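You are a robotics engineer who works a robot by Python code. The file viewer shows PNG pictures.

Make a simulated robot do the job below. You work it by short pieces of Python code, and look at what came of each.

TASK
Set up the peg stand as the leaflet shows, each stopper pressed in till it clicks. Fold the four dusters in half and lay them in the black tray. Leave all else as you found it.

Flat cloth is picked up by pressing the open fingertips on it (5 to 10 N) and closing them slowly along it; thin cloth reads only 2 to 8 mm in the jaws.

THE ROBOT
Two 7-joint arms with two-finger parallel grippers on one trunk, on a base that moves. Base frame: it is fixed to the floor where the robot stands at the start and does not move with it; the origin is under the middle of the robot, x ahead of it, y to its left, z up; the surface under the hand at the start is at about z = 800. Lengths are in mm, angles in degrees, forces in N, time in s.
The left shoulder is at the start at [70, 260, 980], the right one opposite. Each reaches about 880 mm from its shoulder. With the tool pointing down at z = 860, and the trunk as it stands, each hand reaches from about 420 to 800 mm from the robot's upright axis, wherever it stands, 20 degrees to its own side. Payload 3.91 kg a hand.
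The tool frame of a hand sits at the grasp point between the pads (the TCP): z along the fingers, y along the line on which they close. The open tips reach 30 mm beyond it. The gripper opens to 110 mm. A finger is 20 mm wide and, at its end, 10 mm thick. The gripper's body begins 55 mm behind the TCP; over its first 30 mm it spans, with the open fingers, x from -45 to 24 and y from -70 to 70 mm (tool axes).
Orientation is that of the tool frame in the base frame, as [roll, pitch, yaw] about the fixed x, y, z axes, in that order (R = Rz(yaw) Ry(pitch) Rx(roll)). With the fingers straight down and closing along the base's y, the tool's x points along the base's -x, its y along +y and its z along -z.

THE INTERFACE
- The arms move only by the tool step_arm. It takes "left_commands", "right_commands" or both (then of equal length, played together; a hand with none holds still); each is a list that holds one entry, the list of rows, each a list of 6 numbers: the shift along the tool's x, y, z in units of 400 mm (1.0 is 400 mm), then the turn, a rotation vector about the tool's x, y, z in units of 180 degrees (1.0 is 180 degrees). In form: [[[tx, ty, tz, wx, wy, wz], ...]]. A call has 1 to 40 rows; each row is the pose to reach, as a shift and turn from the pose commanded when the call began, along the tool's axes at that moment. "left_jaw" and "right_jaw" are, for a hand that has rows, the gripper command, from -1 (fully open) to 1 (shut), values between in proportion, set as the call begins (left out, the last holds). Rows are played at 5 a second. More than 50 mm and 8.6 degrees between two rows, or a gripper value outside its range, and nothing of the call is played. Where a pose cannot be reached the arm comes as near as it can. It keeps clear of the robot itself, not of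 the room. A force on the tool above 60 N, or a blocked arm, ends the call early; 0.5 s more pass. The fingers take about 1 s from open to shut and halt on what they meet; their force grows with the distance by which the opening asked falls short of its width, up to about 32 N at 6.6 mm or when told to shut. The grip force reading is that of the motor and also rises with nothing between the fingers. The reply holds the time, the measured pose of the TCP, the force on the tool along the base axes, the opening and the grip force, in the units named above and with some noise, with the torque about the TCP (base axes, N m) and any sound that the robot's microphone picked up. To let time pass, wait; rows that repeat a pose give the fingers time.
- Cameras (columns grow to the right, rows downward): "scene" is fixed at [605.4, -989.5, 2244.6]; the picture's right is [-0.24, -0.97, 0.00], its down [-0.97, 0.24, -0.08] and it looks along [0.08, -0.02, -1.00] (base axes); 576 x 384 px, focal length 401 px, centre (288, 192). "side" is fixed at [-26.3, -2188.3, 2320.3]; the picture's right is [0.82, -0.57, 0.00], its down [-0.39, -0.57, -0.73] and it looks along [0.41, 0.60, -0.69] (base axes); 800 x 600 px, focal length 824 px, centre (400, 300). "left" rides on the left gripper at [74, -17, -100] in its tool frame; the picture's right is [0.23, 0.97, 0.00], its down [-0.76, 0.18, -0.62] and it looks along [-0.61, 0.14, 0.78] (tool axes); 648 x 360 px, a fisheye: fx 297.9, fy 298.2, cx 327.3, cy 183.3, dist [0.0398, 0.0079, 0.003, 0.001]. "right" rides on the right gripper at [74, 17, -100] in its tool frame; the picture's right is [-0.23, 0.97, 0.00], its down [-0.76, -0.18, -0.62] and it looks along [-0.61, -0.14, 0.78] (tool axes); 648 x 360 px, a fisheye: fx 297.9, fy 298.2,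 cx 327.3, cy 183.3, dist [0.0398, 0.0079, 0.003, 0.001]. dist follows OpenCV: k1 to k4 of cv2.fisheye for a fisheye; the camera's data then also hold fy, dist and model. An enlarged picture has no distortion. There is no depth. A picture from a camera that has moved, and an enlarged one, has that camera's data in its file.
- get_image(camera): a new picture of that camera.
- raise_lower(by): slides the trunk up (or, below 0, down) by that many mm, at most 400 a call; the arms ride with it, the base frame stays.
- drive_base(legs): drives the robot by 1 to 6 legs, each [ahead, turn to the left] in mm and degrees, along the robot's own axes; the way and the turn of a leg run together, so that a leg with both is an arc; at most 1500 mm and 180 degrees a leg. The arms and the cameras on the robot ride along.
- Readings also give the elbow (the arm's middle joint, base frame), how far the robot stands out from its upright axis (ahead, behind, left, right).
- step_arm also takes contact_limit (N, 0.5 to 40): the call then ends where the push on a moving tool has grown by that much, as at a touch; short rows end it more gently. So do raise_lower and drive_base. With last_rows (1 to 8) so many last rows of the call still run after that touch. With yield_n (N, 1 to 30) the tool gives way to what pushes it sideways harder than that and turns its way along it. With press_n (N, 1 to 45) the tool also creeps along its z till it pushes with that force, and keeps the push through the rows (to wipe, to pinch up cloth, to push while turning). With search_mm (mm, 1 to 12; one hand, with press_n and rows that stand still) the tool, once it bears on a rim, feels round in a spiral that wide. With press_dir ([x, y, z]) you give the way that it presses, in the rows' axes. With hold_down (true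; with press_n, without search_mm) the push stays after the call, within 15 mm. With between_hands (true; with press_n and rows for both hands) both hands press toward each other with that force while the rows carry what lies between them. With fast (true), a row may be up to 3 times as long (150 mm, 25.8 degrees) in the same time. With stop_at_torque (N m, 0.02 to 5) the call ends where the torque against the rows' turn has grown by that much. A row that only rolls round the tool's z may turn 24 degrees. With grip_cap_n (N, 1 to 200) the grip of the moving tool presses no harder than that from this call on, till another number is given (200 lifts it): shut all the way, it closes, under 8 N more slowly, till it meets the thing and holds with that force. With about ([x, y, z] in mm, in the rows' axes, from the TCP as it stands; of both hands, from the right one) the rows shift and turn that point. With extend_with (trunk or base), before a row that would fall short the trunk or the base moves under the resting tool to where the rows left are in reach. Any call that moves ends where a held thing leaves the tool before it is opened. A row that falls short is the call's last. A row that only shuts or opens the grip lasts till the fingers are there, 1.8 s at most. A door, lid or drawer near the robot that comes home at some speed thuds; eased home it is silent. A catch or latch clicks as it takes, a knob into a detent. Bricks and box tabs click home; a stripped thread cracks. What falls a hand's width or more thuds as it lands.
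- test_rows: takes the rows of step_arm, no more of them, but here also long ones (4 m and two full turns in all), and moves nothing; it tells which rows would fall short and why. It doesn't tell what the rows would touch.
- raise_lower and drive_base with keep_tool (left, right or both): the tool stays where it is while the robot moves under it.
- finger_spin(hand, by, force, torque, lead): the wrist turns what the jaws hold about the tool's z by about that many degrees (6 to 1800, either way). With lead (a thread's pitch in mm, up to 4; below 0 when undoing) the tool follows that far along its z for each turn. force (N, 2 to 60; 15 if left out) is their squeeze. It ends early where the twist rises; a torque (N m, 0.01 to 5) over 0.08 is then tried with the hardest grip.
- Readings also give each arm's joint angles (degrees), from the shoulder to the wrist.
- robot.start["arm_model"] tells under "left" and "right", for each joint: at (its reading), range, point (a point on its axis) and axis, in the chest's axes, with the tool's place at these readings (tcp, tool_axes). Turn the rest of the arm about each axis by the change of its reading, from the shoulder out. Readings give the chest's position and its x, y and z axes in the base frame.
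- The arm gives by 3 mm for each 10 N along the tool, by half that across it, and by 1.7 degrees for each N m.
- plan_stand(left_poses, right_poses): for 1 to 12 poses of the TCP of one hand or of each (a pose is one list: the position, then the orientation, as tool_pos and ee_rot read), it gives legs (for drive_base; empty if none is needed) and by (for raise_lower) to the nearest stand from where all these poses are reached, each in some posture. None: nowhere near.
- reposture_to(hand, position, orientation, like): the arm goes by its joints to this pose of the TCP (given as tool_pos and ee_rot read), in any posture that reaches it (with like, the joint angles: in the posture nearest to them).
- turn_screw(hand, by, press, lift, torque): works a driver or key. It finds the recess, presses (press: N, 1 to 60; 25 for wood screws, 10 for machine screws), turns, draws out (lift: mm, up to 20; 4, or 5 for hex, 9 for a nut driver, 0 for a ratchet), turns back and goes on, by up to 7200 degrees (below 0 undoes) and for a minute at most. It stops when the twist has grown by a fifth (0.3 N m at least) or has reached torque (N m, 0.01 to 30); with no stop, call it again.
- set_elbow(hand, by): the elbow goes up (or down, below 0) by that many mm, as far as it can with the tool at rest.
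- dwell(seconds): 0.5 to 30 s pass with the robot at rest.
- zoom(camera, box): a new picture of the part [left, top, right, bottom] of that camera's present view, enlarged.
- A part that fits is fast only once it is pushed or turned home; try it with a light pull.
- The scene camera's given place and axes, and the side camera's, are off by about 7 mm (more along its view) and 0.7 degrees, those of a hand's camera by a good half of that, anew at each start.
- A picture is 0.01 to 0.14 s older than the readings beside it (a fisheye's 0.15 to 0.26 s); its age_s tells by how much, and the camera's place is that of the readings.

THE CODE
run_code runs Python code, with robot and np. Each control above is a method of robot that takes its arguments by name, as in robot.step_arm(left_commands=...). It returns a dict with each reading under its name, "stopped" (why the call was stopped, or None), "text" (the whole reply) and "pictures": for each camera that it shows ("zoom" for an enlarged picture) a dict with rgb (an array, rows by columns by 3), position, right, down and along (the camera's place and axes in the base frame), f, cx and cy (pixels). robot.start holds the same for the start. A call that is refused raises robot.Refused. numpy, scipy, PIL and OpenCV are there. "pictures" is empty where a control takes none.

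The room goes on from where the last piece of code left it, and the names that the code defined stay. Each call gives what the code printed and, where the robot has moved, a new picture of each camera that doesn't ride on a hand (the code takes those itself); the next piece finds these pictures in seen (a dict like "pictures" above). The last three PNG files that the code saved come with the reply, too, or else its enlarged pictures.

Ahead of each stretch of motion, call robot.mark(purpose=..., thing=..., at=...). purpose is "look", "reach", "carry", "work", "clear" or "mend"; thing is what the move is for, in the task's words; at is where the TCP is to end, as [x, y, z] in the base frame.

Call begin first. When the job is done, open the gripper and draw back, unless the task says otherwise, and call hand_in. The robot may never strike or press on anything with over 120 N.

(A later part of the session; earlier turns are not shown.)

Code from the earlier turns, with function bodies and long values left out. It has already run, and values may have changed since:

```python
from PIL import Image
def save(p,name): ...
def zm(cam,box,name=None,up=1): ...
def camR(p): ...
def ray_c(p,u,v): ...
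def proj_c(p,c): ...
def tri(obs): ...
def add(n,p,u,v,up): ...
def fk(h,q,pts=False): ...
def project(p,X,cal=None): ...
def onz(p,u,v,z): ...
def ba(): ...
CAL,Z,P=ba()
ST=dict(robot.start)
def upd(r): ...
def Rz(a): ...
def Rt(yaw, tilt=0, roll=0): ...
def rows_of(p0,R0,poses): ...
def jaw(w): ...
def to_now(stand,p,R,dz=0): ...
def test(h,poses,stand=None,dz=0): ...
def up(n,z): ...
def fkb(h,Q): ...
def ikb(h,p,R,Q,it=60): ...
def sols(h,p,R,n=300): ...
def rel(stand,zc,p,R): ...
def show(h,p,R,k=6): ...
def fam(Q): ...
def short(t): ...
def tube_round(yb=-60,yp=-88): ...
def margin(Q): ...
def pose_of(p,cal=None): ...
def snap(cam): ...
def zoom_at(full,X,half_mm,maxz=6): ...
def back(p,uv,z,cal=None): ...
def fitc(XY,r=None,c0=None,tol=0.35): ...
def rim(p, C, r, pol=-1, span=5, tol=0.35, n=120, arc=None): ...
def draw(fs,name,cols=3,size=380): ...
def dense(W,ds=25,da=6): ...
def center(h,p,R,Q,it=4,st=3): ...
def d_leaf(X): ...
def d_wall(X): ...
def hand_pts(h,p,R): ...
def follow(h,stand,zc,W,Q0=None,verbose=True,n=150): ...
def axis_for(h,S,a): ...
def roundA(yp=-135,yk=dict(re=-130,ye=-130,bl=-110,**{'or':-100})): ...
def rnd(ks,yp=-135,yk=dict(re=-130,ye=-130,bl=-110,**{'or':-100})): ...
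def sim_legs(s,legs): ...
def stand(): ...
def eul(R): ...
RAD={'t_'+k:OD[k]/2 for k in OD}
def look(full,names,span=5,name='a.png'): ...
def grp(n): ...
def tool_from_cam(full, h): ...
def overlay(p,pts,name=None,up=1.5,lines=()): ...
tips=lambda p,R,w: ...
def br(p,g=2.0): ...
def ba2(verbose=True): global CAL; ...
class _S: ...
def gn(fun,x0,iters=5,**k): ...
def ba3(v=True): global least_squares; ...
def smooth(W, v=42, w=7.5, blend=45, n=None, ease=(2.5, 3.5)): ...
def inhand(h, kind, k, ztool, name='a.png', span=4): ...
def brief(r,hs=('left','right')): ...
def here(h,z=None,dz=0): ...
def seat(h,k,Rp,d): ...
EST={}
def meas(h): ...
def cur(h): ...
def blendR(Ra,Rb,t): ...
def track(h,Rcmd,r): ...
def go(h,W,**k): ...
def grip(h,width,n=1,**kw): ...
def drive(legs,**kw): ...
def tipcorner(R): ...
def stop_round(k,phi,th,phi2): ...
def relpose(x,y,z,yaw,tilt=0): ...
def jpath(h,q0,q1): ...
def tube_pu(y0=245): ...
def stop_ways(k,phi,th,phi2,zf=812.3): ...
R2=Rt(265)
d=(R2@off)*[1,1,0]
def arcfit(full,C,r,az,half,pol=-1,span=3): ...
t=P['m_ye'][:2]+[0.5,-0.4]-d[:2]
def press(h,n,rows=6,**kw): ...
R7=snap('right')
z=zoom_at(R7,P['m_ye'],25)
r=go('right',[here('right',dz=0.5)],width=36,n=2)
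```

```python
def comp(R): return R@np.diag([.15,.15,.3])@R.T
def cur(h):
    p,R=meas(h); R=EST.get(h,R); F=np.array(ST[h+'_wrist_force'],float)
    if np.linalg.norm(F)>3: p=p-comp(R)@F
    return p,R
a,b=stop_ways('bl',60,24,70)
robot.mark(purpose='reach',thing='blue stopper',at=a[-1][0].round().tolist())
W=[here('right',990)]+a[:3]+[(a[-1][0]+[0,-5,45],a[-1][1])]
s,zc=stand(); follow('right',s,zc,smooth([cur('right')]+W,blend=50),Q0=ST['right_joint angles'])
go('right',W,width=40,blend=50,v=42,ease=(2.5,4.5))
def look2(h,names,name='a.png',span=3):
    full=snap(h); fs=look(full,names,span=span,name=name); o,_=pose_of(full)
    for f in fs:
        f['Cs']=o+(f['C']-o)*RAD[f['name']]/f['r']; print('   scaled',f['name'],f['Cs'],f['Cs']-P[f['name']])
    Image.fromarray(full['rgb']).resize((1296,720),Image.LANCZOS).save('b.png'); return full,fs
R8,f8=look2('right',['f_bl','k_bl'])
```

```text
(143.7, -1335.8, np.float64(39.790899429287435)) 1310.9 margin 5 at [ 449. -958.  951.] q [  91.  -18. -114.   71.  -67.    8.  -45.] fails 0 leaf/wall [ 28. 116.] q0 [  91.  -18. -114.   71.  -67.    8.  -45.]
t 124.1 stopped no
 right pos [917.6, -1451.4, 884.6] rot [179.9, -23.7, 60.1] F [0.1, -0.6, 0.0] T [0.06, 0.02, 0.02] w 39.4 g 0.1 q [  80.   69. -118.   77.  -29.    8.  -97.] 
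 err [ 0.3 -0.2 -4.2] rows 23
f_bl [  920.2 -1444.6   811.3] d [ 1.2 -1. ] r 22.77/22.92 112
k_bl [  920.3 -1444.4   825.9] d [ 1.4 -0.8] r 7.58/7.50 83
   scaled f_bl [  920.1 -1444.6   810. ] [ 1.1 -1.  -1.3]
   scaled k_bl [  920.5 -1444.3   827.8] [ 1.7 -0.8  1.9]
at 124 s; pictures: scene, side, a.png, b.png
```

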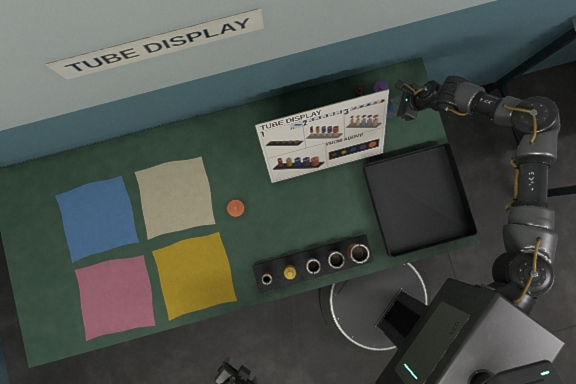

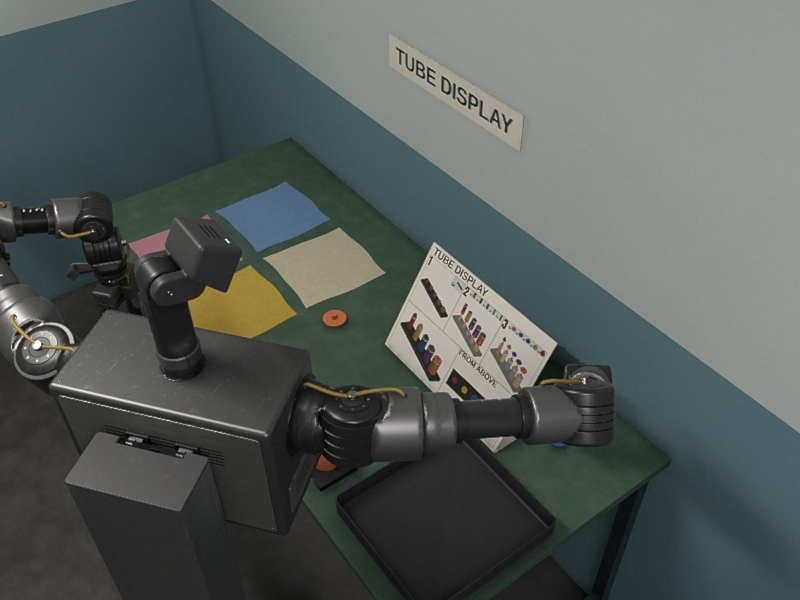

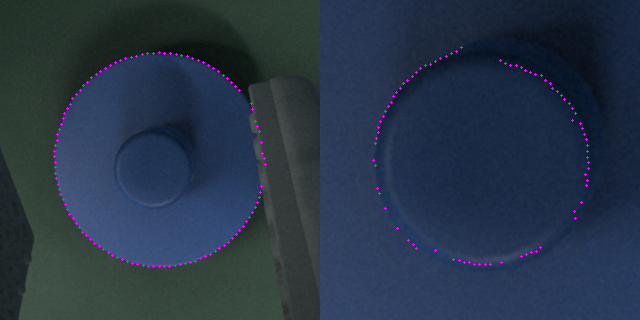

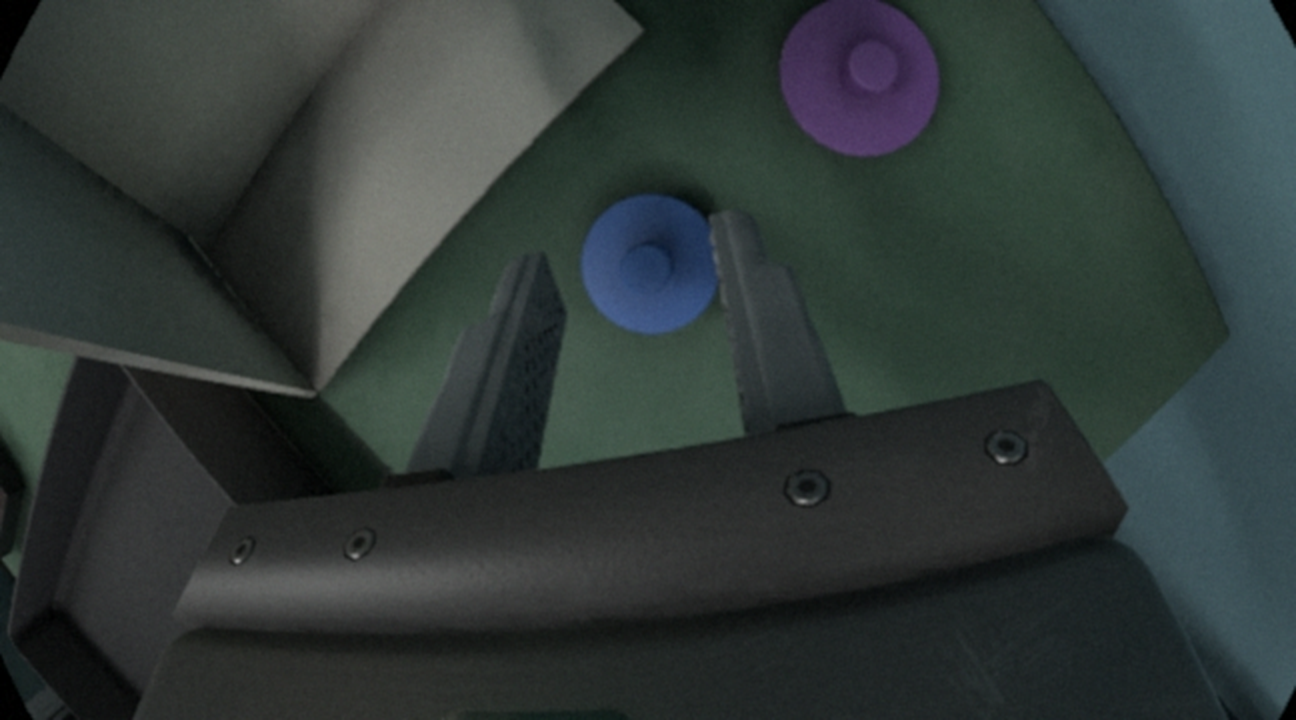

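```python
def pick_stop(k,c,phi,th):
    R=Rt(phi+180,-th); u=np.array([np.cos(np.radians(phi)),np.sin(np.radians(phi)),0])
    t=np.r_[c[:2],812.2]-tipcorner(R)-2*u
    go('right',[(t+[0,0,18],R),(t,R)],v=14,blend=8,ease=(2,3.5))
    r=grip('right',0,grip_cap_n=28); assert 12<r['right_width']<16.5
    full=snap('right'); p,Rm=meas('right'); C=np.r_[c[:2],811.3]
    f1=arcfit(full,C,RAD['f_'+k]+.15,phi,45,0,2); f2=arcfit(full,C,RAD['f_'+k]+.15,phi+180,16,0,2.5); draw([f1,f2],'a.png',2,400)
    return R,t,f1,f2
R,t,f1,f2=pick_stop('bl',f8[0]['Cs'],60,24)
```

```text
t 125.5 stopped no
 right pos [917.5, -1449.0, 844.0] rot [-179.9, -24.2, 60.1] F [0.1, 0.0, 0.1] T [-0.01, 0.01, 0.0] w 39.4 g 0.0 q [  73.   66. -118.   72.  -22.    9.  -97.] 
 err [-0.   0.   0.3] rows 5
t 127.2 stopped no
 right pos [917.7, -1449.3, 844.8] rot [-179.9, -24.2, 60.1] F [-0.1, 0.0, 0.3] T [0.04, -0.01, -0.01] w 14.3 g 24.4 q [  74.   66. -118.   72.  -23.    9.  -97.] {'left_mean force': [0.07, -0.04, -0.34], 'right_mean force': [-0.1, -0.09, 0.18]}
arc [  920.2 -1445.7   811.3] d [ 0.2 -1. ] rms 0.06 n 60 free [  920.3 -1445.6] 22.98
arc [  926.9 -1433.2   811.3] d [ 6.8 11.5] rms 0.09 n 26 free [  927.3 -1432.2] 24.09
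at 127 s; pictures: scene, side, a.png
```

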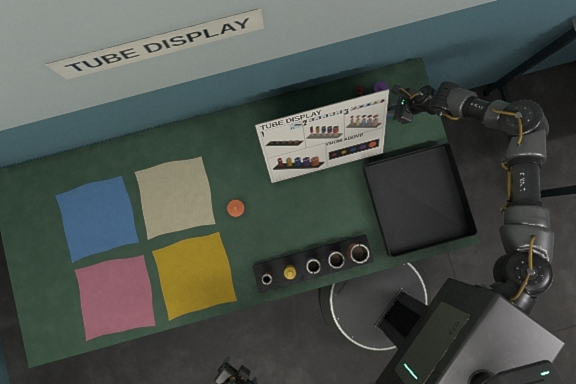

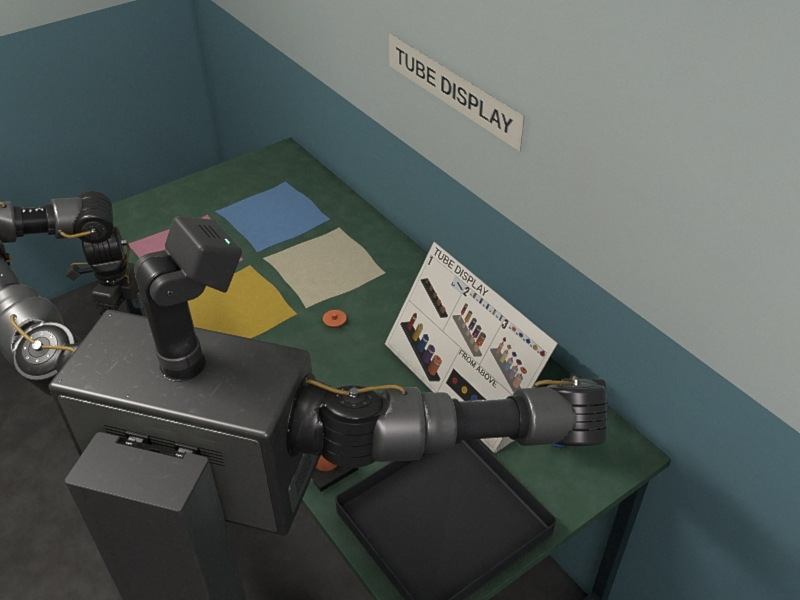

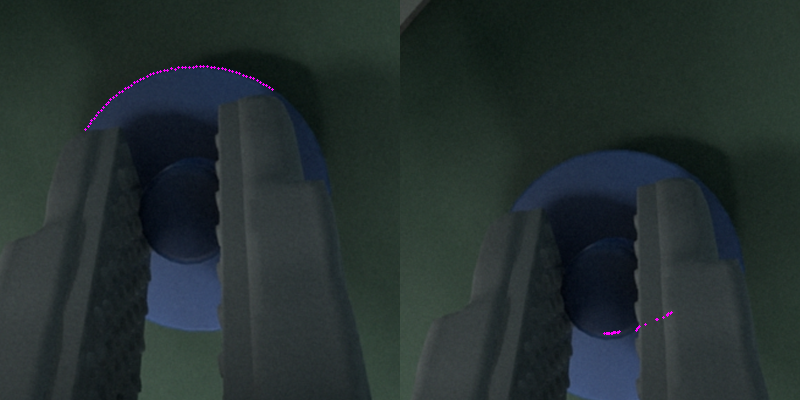

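```python
def carry_stop(k,f1,phi,th,phi2,back=(0,-10,50)):
    p,Rm=meas('right'); R=Rt(phi+180,-th); R2=Rt(phi2+180,-th); o=R2@R.T@(f1['C']-p)
    b=up('m_'+k,912.5)-o; _,w=stop_ways(k,phi,th,phi2)
    W=[(p+back,R)]+w[1:4]+[(b+[0,0,42],R2),(b+[0,0,21],R2)]
    s,zc=stand(); follow('right',s,zc,smooth([cur('right')]+W,blend=40),Q0=ST['right_joint angles'])
    robot.mark(purpose='carry',thing=dict(bl='blue',pu='purple',re='red')[k]+' stopper',at=b.round().tolist())
    go('right',W,blend=40,v=42,ease=(3,6))
    full=snap('right'); Image.fromarray(full['rgb']).resize((1296,720),Image.LANCZOS).save('b.png')
    pn,Rn=meas('right'); fl=arcfit(full,pn+o,RAD['f_'+k]+.15,phi2,45,0,1.5)
    m=arcfit(full,P['m_'+k],RAD['m_'+k]+.05,phi2,35,-1,2.5); draw([fl,m],'a.png',2,450)
    return R2,o,full
R2,o,full=carry_stop('bl',f1,60,24,70)
```

```text
(144.8, -1334.5, np.float64(39.798968759277535)) 1309.2 margin 17 at [  448. -1043.   978.] q [  97.   -6. -117.  117.  -62.  -30.   -1.] fails 0 leaf/wall [ 30. 116.] q0 [  73.   68. -113.   74.  -27.    8.  -99.]
t 132.2 stopped no
 right pos [448.8, -1042.0, 967.0] rot [-179.7, -24.0, 69.8] F [-0.2, -0.6, -0.2] T [0.07, -0.04, -0.01] w 14.3 g 24.2 q [  89.   -3. -110.  114.  -70.  -33.   -5.] 
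 err [0.4 1.  0. ] rows 23
arc [  450.4 -1038.    933.5] d [-0.3 -0. ] rms 0.06 n 53 free [  450.4 -1038. ] 23.04
arc [  449.2 -1037.1   909.7] d [-1.   1.9] rms 0.17 n 41 free [  450.3 -1034.9] 20.18
at 132 s; pictures: scene, side, b.png, a.png
```

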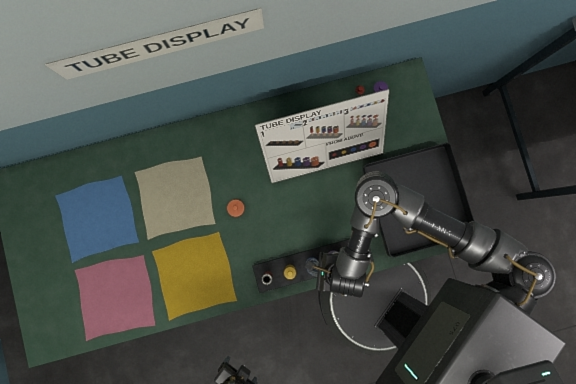

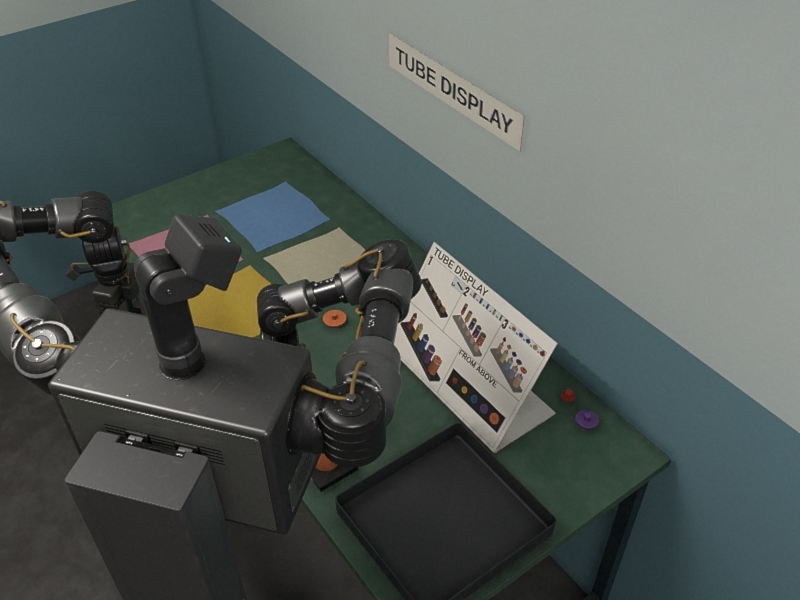

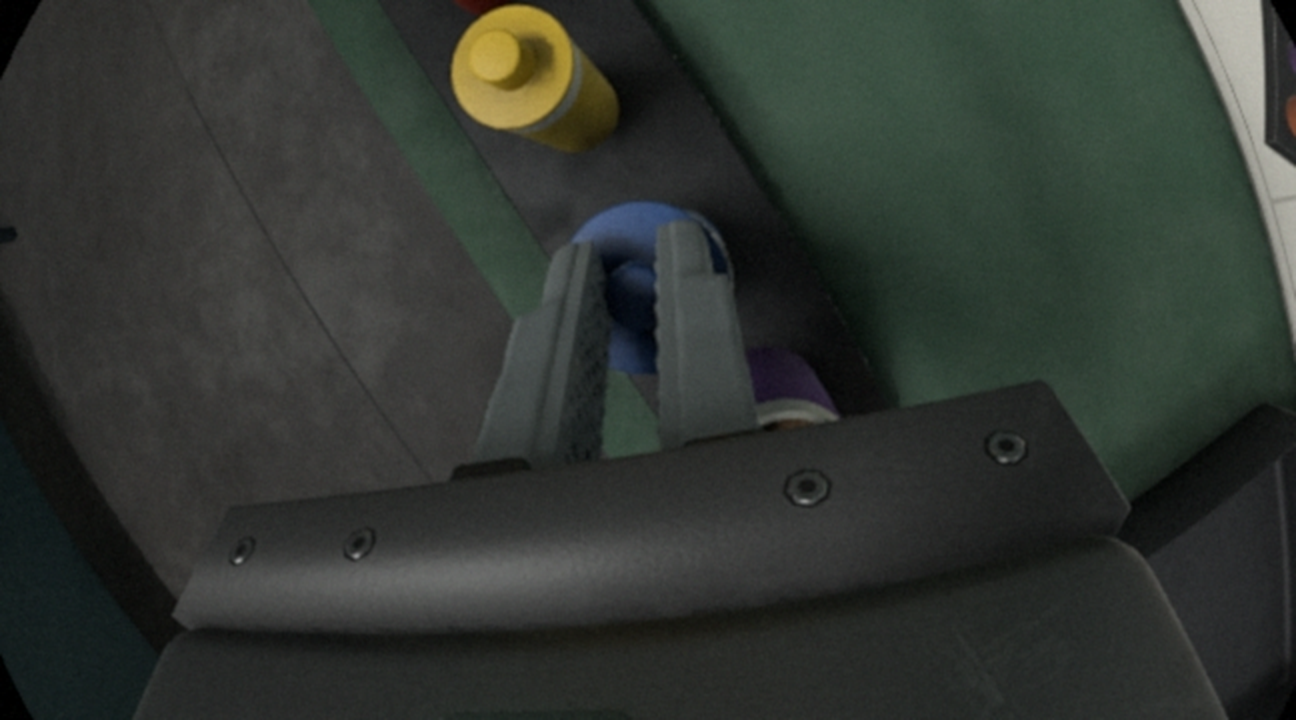

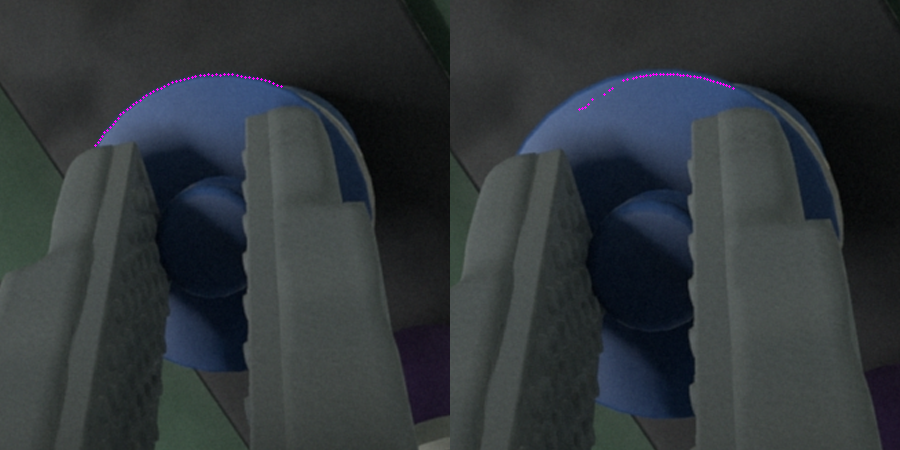

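```python
def ref_off(full,k,name='c.png'):
    C=np.r_[P['m_'+k][:2],912.3]; z=zoom_at(full,C,RAD['f_'+k]+12); f=rim(z,C,RAD['f_'+k],0,3,0.3); draw([f],name,1,400)
    print('ref',k,f['C'],(f['C']-C)[:2],'r %.2f/%.2f'%(f['r'],RAD['f_'+k]),f['n']); return f
f=ref_off(full,'ye'); fS=ref_off(snap('scene'),'ye','a.png')
e=(f['C']-fS['C'])[:2]; print('hand minus scene',e)
```

```text
ref ye [ 449.3 -959.8  912.3] [ 1.5 -1.6] r 19.13/19.42 120
ref ye [ 447.9 -958.3  912.3] [ 0.  -0.1] r 19.40/19.42 120
hand minus scene [ 1.5 -1.6]
at 132 s; pictures: c.png, a.png
```

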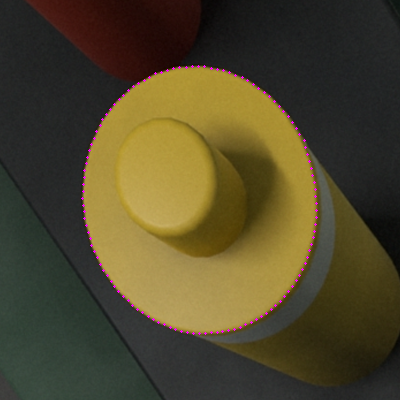

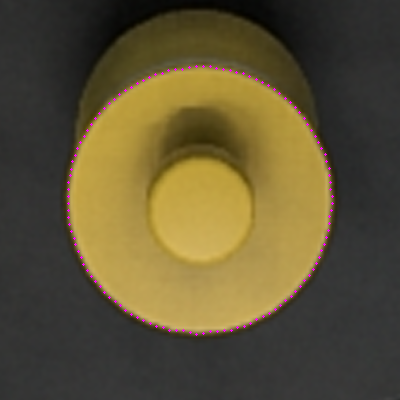

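```python
def set_stop(k,R2,shift,th,phi2,o):
    p,_=meas('right'); t=p[:2]+shift; z=912.3-o[2]
    robot.mark(purpose='work',thing=dict(bl='blue',pu='purple',re='red',**{'or':'orange'})[k]+' stopper',at=[round(t[0]),round(t[1]),round(z)])
    r=go('right',[(np.r_[t,z+14],R2),(np.r_[t,z-6],R2)],v=4,ease=(1,1),blend=2,contact_limit=6)
    zf=r['right_tool_pos'][2]+o[2]; print('flange z at touch',zf); assert zf<917.5
    a=np.radians(th*0.42); dw=np.array([np.sin(a)*np.cos(np.radians(phi2)),np.sin(a)*np.sin(np.radians(phi2)),-np.cos(a)])
    r=press('right',30,press_dir=[float(x) for x in cur('right')[1].T@dw]); print('flange z',r['right_tool_pos'][2]+o[2],'heard',r.get('heard')); return r
r=set_stop('bl',R2,np.array([0.8,-1.3]),24,70,o)
```

```text
t 134.1 stopped stopped in row 7 (right hand): the force on the tool changed by as much as was asked; the commanded pose now l
 right pos [449.5, -1043.0, 947.0] rot [-179.8, -24.0, 69.8] F [-0.2, -0.4, 1.5] T [0.02, -0.03, -0.01] w 14.3 g 24.2 q [  86.   -2. -112.  113.  -68.  -36.   -8.] 
 err [-0.1  0.3  7.2] rows 7
flange z at touch 913.5
t 135.5 stopped no
 right pos [449.0, -1043.7, 945.0] rot [179.8, -24.5, 69.9] F [1.6, -6.4, 29.1] T [-0.01, -0.08, -0.03] w 14.6 g 24.7 q [  86.   -3. -112.  112.  -68.  -36.   -8.] {'left_mean force': [-0.02, -0.14, -0.28], 'right_mean force': [0.83, -4.71, 21.46], 'heard': 'snap'}
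flange z 911.5 heard snap
at 136 s; pictures: scene, side
```

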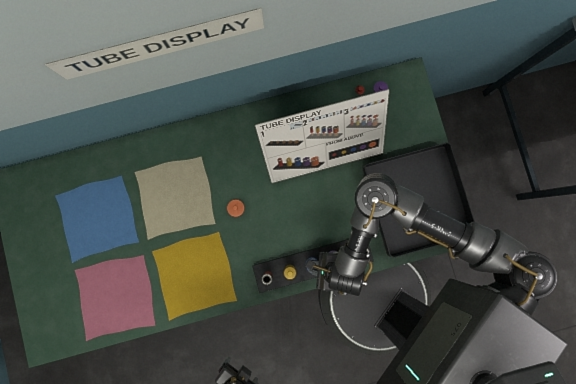

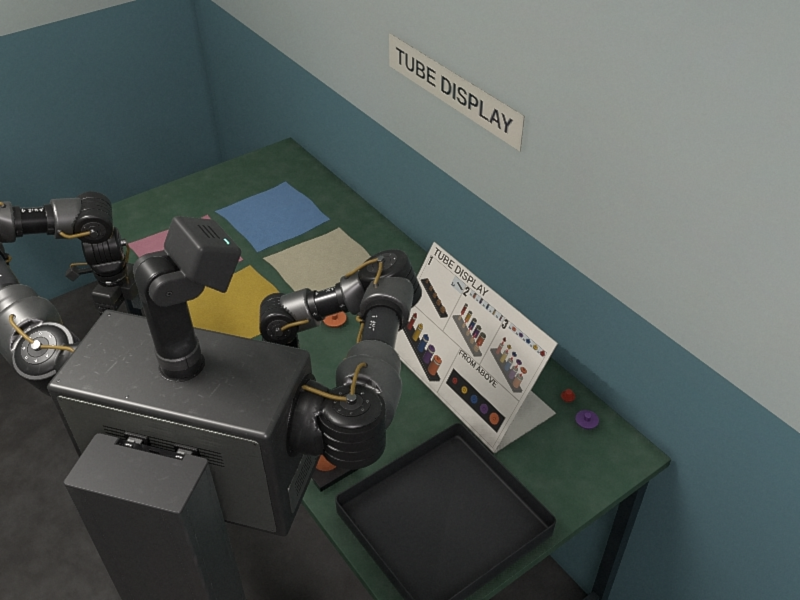

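```python
def comp(R): return R@np.diag([.2,.2,.42])@R.T
def leave(h,W,width,**k):
    # ease the push off while the fingers open, then go on
    p0,R0=cur(h); pm=meas(h)[0]; v=k.pop('v',42); blend=k.pop('blend',50); ease=k.pop('ease',(3,5))
    ps=[((p0+pm)/2,R0),(pm,R0)]+smooth([(pm,R0)]+list(W),v,7.5,blend,None,ease); assert len(ps)<=40
    s,zc=stand(); follow(h,s,zc,ps,Q0=ST[h+'_joint angles'])
    a={h+'_commands':[rows_of(p0,R0,ps)]}; t=robot.test_rows(**a)['text']; assert t.startswith('every row'),t
    a[h+'_jaw']=jaw(width); r=upd(robot.step_arm(**a,**k)); brief(r,[h]); print(' err',meas(h)[0]-W[-1][0]); track(h,W[-1][1],r); return r
s,zc=stand()
for phi,th in[(50,22),(50,27),(60,27),(40,27)]:
    a,b=stop_ways('pu',phi,th,70); print(phi,th,end=' '); follow('right',s,zc,[meas('right'),here('right',990)]+a+b,Q0=ST['right_joint angles'])
a,b=stop_ways('pu',50,27,70)
robot.mark(purpose='reach',thing='purple stopper',at=a[-1][0].round().tolist())
leave('right',[(meas('right')[0]+[0,0,45],cur('right')[1])]+a[:3]+[(a[-1][0]+[-8,-8,45],a[-1][1])],40)
R9,f9=look2('right',['f_pu','f_re'])
```

```text
50 22 (142.9, -1337.3, np.float64(39.790899429287435)) 1312.1 margin 14 at [  451. -1120.   980.] q [  99.   -3. -122.  130.  -62.  -35.    9.] fails 0 leaf/wall [43. 16.] q0 [  88.   -4. -115.  112.  -64.  -35.   -7.]
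50 27 (142.9, -1337.3, np.float64(39.790899429287435)) 1312.1 margin 11 at [  450. -1123.   979.] q [  99.   -6. -124.  133.  -64.  -43.   15.] fails 0 leaf/wall [46. 25.] q0 [  88.   -4. -115.  112.  -64.  -35.   -7.]
60 27 (142.9, -1337.3, np.float64(39.790899429287435)) 1312.1 margin 11 at [  450. -1123.   979.] q [  99.   -6. -124.  133.  -64.  -43.   15.] fails 0 leaf/wall [53. 26.] q0 [  88.   -4. -115.  112.  -64.  -35.   -7.]
40 27 (142.9, -1337.3, np.float64(39.790899429287435)) 1312.1 margin 11 at [  450. -1123.   979.] q [  99.   -6. -124.  133.  -64.  -43.   15.] fails 0 leaf/wall [39. 24.] q0 [  88.   -4. -115.  112.  -64.  -35.   -7.]
(142.9, -1337.3, np.float64(39.790899429287435)) 1312.1 margin 17 at [  703. -1325.   969.] q [  92.   61. -115.  127.  -58.  -28.  -41.] fails 0 leaf/wall [46. 33.] q0 [  88.   -4. -115.  111.  -63.  -35.   -9.]
t 141.1 stopped no
 right pos [1001.1, -1454.5, 891.0] rot [179.9, -27.0, 50.1] F [-0.1, -0.3, -0.1] T [0.03, -0.01, 0.0] w 40.5 g 0.1 q [  78.   60. -119.   56.  -24.   18.  -90.] 
 err [ 0.6 -1.6  2.4]
f_pu [ 1012.1 -1443.2   811.3] d [ 0.2 -2. ] r 26.36/26.42 102
f_re [ 1024.6 -1366.5   811.3] d [ 0.5 -2.2] r 16.75/16.42 119
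   scaled f_pu [ 1012.1 -1443.1   810.8] [ 0.2 -1.9 -0.4]
   scaled f_re [ 1024.7 -1368.3   815.2] [ 0.6 -3.9  4. ]
at 141 s; pictures: scene, side, a.png, b.png
```

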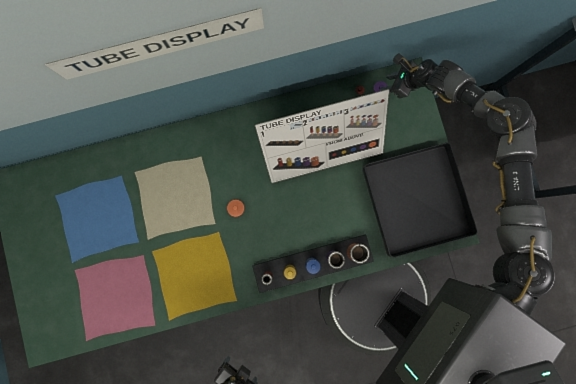

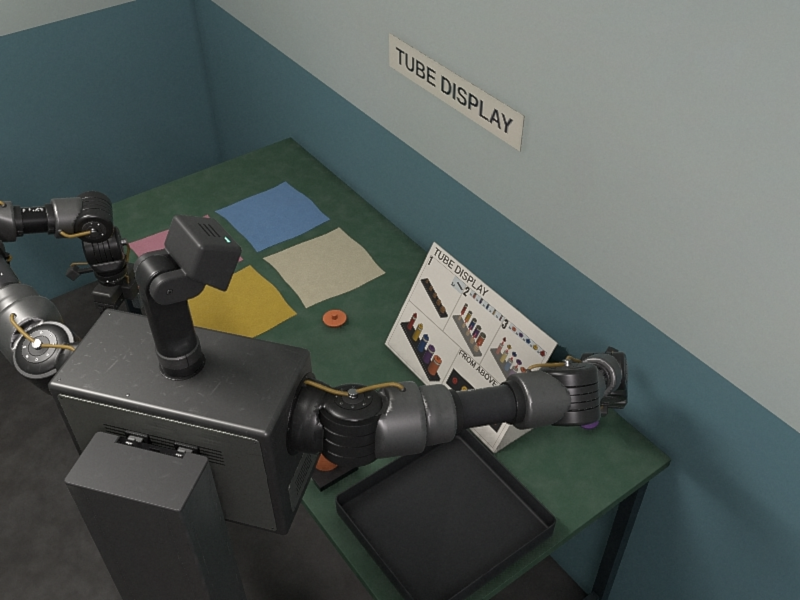

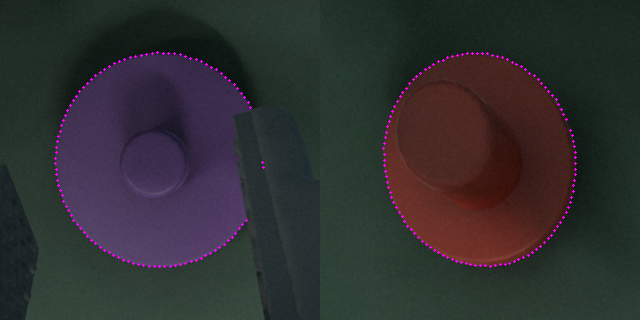

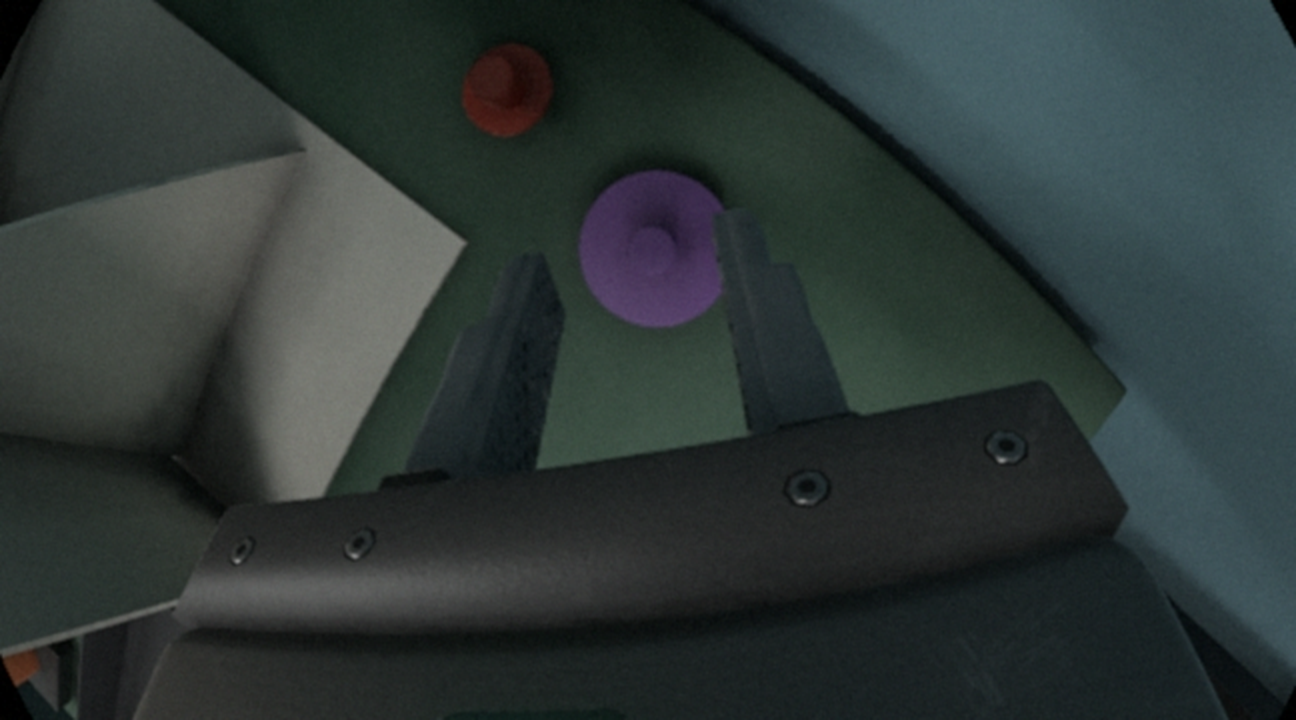

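```python
def pick_stop(k,c,phi,th):
    R=Rt(phi+180,-th); u=np.array([np.cos(np.radians(phi)),np.sin(np.radians(phi)),0])
    t=np.r_[c[:2],812.0]-tipcorner(R)-2*u
    go('right',[(t+[0,0,18],R),(t,R)],v=14,blend=8,ease=(2,3.5))
    r=grip('right',0,grip_cap_n=28); assert 12<r['right_width']<16.5
    full=snap('right'); C=np.r_[c[:2],811.3]
    f1=arcfit(full,C,RAD['f_'+k]+.15,phi,40,0,2); draw([f1],'c.png',1,400); assert np.linalg.norm(f1['C']-C)<3
    return R,t,f1
def carry_stop(k,f1,phi,th,phi2,back=(0,-10,50)):
    p,Rm=meas('right'); R=Rt(phi+180,-th); R2=Rt(phi2+180,-th); o=R2@R.T@(f1['C']-p)
    b=up('m_'+k,912.5)-o; _,w=stop_ways(k,phi,th,phi2)
    W=[(p+back,R)]+w[1:4]+[(b+[0,0,44],R2),(b+[0,0,21],R2)]
    s,zc=stand(); follow('right',s,zc,smooth([cur('right')]+W,blend=40),Q0=ST['right_joint angles'])
    robot.mark(purpose='carry',thing=dict(bl='blue',pu='purple',re='red')[k]+' stopper',at=b.round().tolist())
    go('right',W,blend=40,v=42,ease=(3,6))
    full=snap('right'); Image.fromarray(full['rgb']).resize((1296,720),Image.LANCZOS).save('b.png')
    pn,Rn=meas('right'); fl=arcfit(full,pn+o,RAD['f_'+k]+.15,phi2+10,30,0,1.5); draw([fl],'a.png',1,450)
    return R2,o,full,fl
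R,t,f1=pick_stop('pu',f9[0]['Cs'],50,27)
R2,o,full,fl=carry_stop('pu',f1,50,27,70,back=(-8,-10,50))
f=ref_off(full,'bl'); oc,_=pose_of(full); print('scaled',oc+(f['C']-oc)*RAD['f_bl']/f['r']-P['m_bl'], 'mouth',P['m_pu'])
```

```text
t 142.6 stopped no
 right pos [1007.9, -1448.3, 843.3] rot [179.9, -27.0, 50.1] F [0.0, -0.3, 0.1] T [0.02, 0.0, 0.0] w 40.5 g 0.1 q [  69.   54. -118.   43.  -19.   23.  -88.] 
 err [ 0.1 -0.   0. ] rows 6
t 144.1 stopped no
 right pos [1008.1, -1448.7, 843.3] rot [-180.0, -27.0, 50.1] F [0.0, 0.1, 0.5] T [0.02, -0.02, 0.0] w 14.6 g 27.4 q [  69.   54. -118.   43.  -19.   23.  -88.] {'left_mean force': [0.06, 0.02, -0.21], 'right_mean force': [-0.1, -0.22, 0.46]}
arc [ 1012.6 -1443.8   811.3] d [ 0.6 -0.6] rms 0.06 n 60 free [ 1012.7 -1443.8] 26.54
(144.8, -1334.5, np.float64(39.80703829616523)) 1311.7 margin 9 at [  461. -1128.   988.] q [ 101.   -4. -125.  135.  -63.  -42.   15.] fails 0 leaf/wall [49. 28.] q0 [  70.   57. -114.   47.  -23.   20.  -92.]
t 149.3 stopped no
 right pos [449.9, -1123.1, 964.1] rot [179.8, -26.9, 69.9] F [0.0, 0.1, -0.4] T [0.0, 0.0, -0.02] w 14.6 g 27.3 q [  93.   -4. -122.  132.  -71.  -45.   15.] 
 err [ 0.5  1.1 -1.4] rows 24
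arc [  452.7 -1116.6   932.1] d [0.2 0.3] rms 0.04 n 60 free [  452.8 -1116.1] 26.06
ref bl [  450.6 -1040.    912.3] [ 0.4 -1. ] r 22.49/22.92 109
scaled [-0.1  0.4 -0.7] mouth [  452.  -1118.1   909.7]
at 149 s; pictures: scene, side, b.png, a.png, c.png
```

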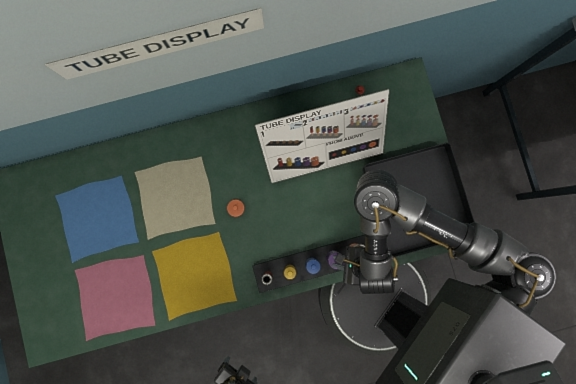

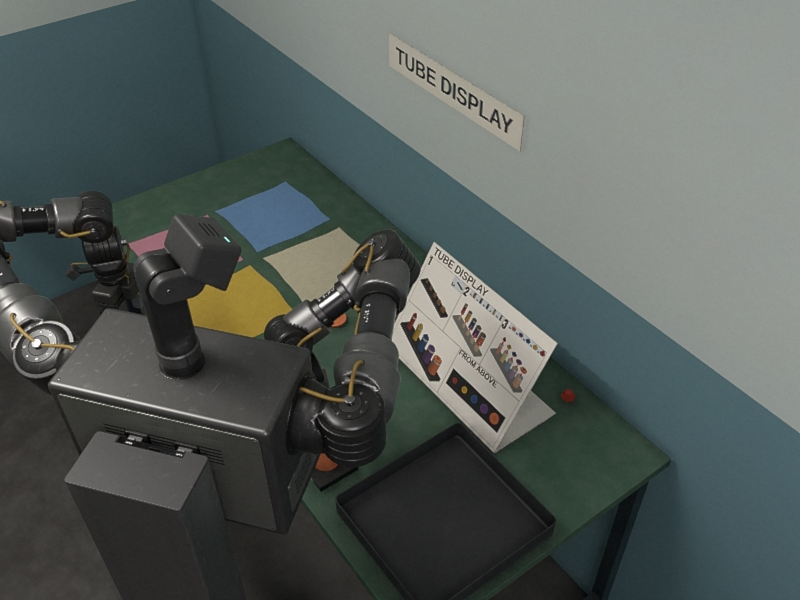

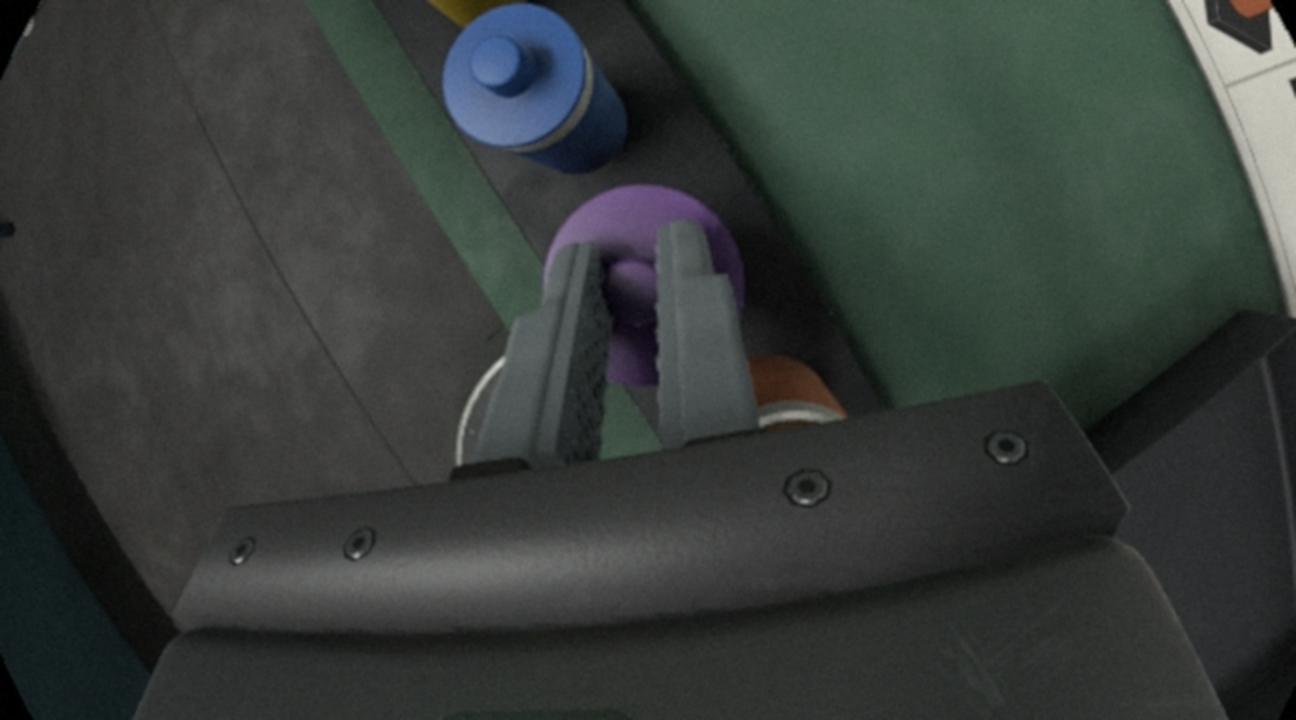

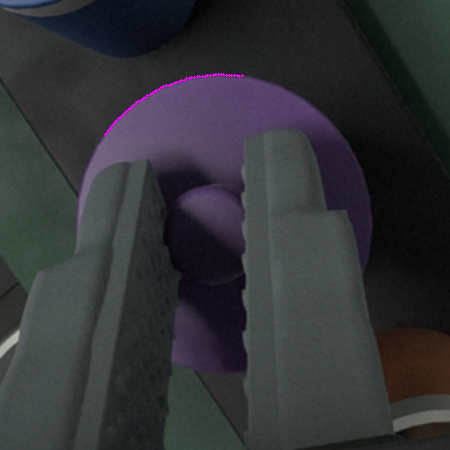

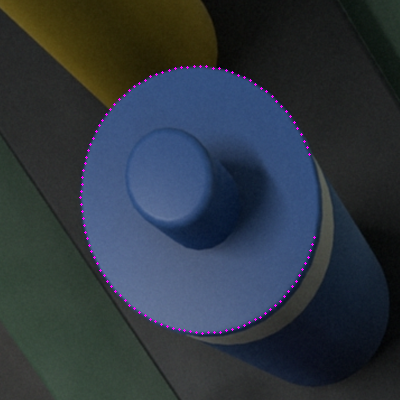

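```python
r=set_stop('pu',R2,np.array([-0.4,-1.7]),22,70,o)
s,zc=stand()
for phi,th in[(55,34),(60,36),(58,40),(65,40)]:
    a,b=stop_ways('re',phi,th,70); print(phi,th,end=' '); follow('right',s,zc,[meas('right'),here('right',990)]+a+b,Q0=ST['right_joint angles'])
```

```text
t 151.3 stopped stopped in row 7 (right hand): the force on the tool changed by as much as was asked; the commanded pose now l
 right pos [449.6, -1124.5, 945.4] rot [179.8, -26.9, 70.0] F [0.1, -0.7, 0.8] T [0.04, -0.04, -0.01] w 14.6 g 26.9 q [  90.   -3. -123.  130.  -70.  -47.   12.] 
 err [0.1 0.3 7.1] rows 7
flange z at touch 913.4
t 152.7 stopped no
 right pos [449.6, -1125.1, 944.0] rot [179.6, -27.4, 70.1] F [3.1, -6.1, 31.5] T [0.0, -0.07, -0.03] w 14.6 g 27.4 q [  89.   -3. -123.  130.  -70.  -48.   12.] {'left_mean force': [0.05, -0.06, -0.17], 'right_mean force': [2.18, -4.39, 22.87], 'heard': 'snap'}
flange z 912.0 heard snap
55 34 (143.3, -1336.6, np.float64(39.790899429287435)) 1312.3 margin 10 at [  450. -1121.   990.] q [ 101.   -6. -124.  134.  -64.  -41.   16.] fails 0 leaf/wall [21. 22.] q0 [  92.   -5. -126.  130.  -66.  -48.   12.]
60 36 (143.3, -1336.6, np.float64(39.790899429287435)) 1312.3 margin 10 at [  450. -1121.   990.] q [ 101.   -6. -124.  134.  -64.  -41.   16.] fails 0 leaf/wall [27. 19.] q0 [  92.   -5. -126.  130.  -66.  -48.   12.]
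58 40 (143.3, -1336.6, np.float64(39.790899429287435)) 1312.3 margin 10 at [  474. -1128.   988.] q [ 100.   -1. -125.  134.  -62.  -42.   10.] fails 0 leaf/wall [29. 24.] q0 [  92.   -5. -126.  130.  -66.  -48.   12.]
65 40 (143.3, -1336.6, np.float64(39.790899429287435)) 1312.3 margin 10 at [  474. -1128.   988.] q [ 100.   -1. -124.  134.  -62.  -42.    9.] fails 0 leaf/wall [36. 17.] q0 [  92.   -5. -126.  130.  -66.  -48.   12.]
at 153 s; pictures: scene, side
```

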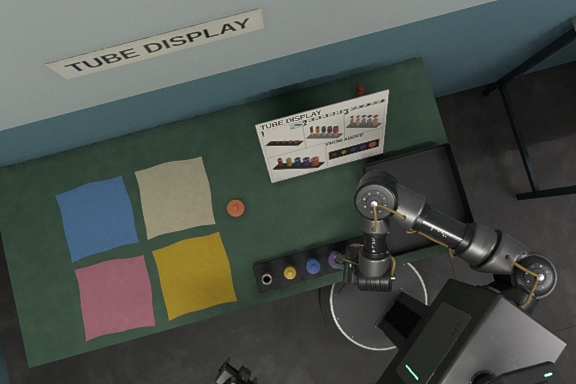

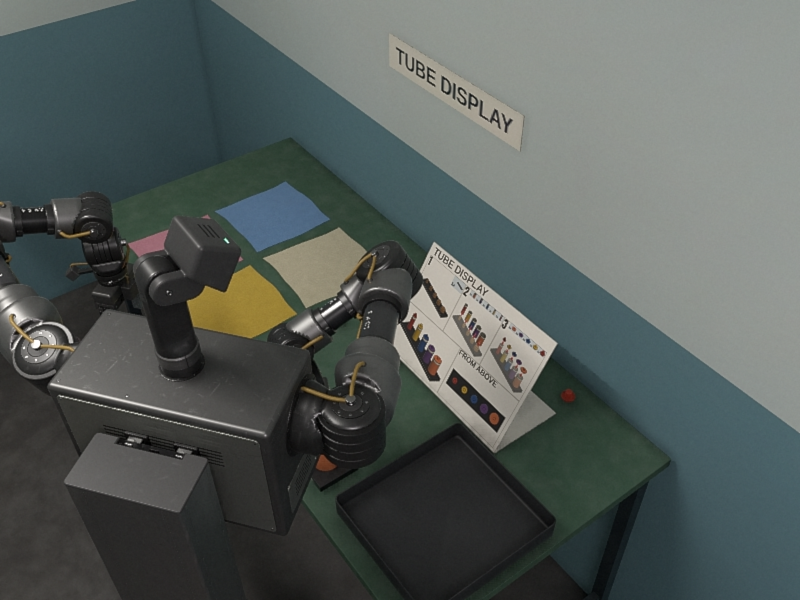

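```python
a,b=stop_ways('re',58,38,70)
robot.mark(purpose='reach',thing='red stopper',at=a[-1][0].round().tolist())
leave('right',[(meas('right')[0]+[0,0,45],cur('right')[1])]+a[:3]+[(a[-1][0]+[-12,-22,38],a[-1][1])],40)
R10,f10=look2('right',['f_re'])
g=zoom_at(snap('scene'),np.array([980,-1430,950.]),130); Image.fromarray(br(g,1.8)).resize((1152,768),Image.LANCZOS).save('c.png')
```

```text
(143.3, -1336.6, np.float64(39.790899429287435)) 1312.3 margin 9 at [  487. -1136.   986.] q [  99.    2. -125.  135.  -61.  -43.    7.] fails 0 leaf/wall [33. 35.] q0 [  90.   -4. -125.  128.  -65.  -48.    9.]
t 158.1 stopped no
 right pos [1006.2, -1397.0, 881.8] rot [-179.7, -37.9, 58.0] F [-0.2, -0.4, 0.2] T [0.01, -0.01, -0.01] w 40.5 g 0.1 q [  73.   57. -120.   53.   -8.   22.  -90.] 
 err [-0.2 -1.6  1.7]
f_re [ 1026.6 -1364.    811.3] d [2.6 0.4] r 16.54/16.42 120
   scaled f_re [ 1026.6 -1364.3   812.7] [2.5 0.  1.4]
at 158 s; pictures: scene, side, a.png, b.png, c.png
```

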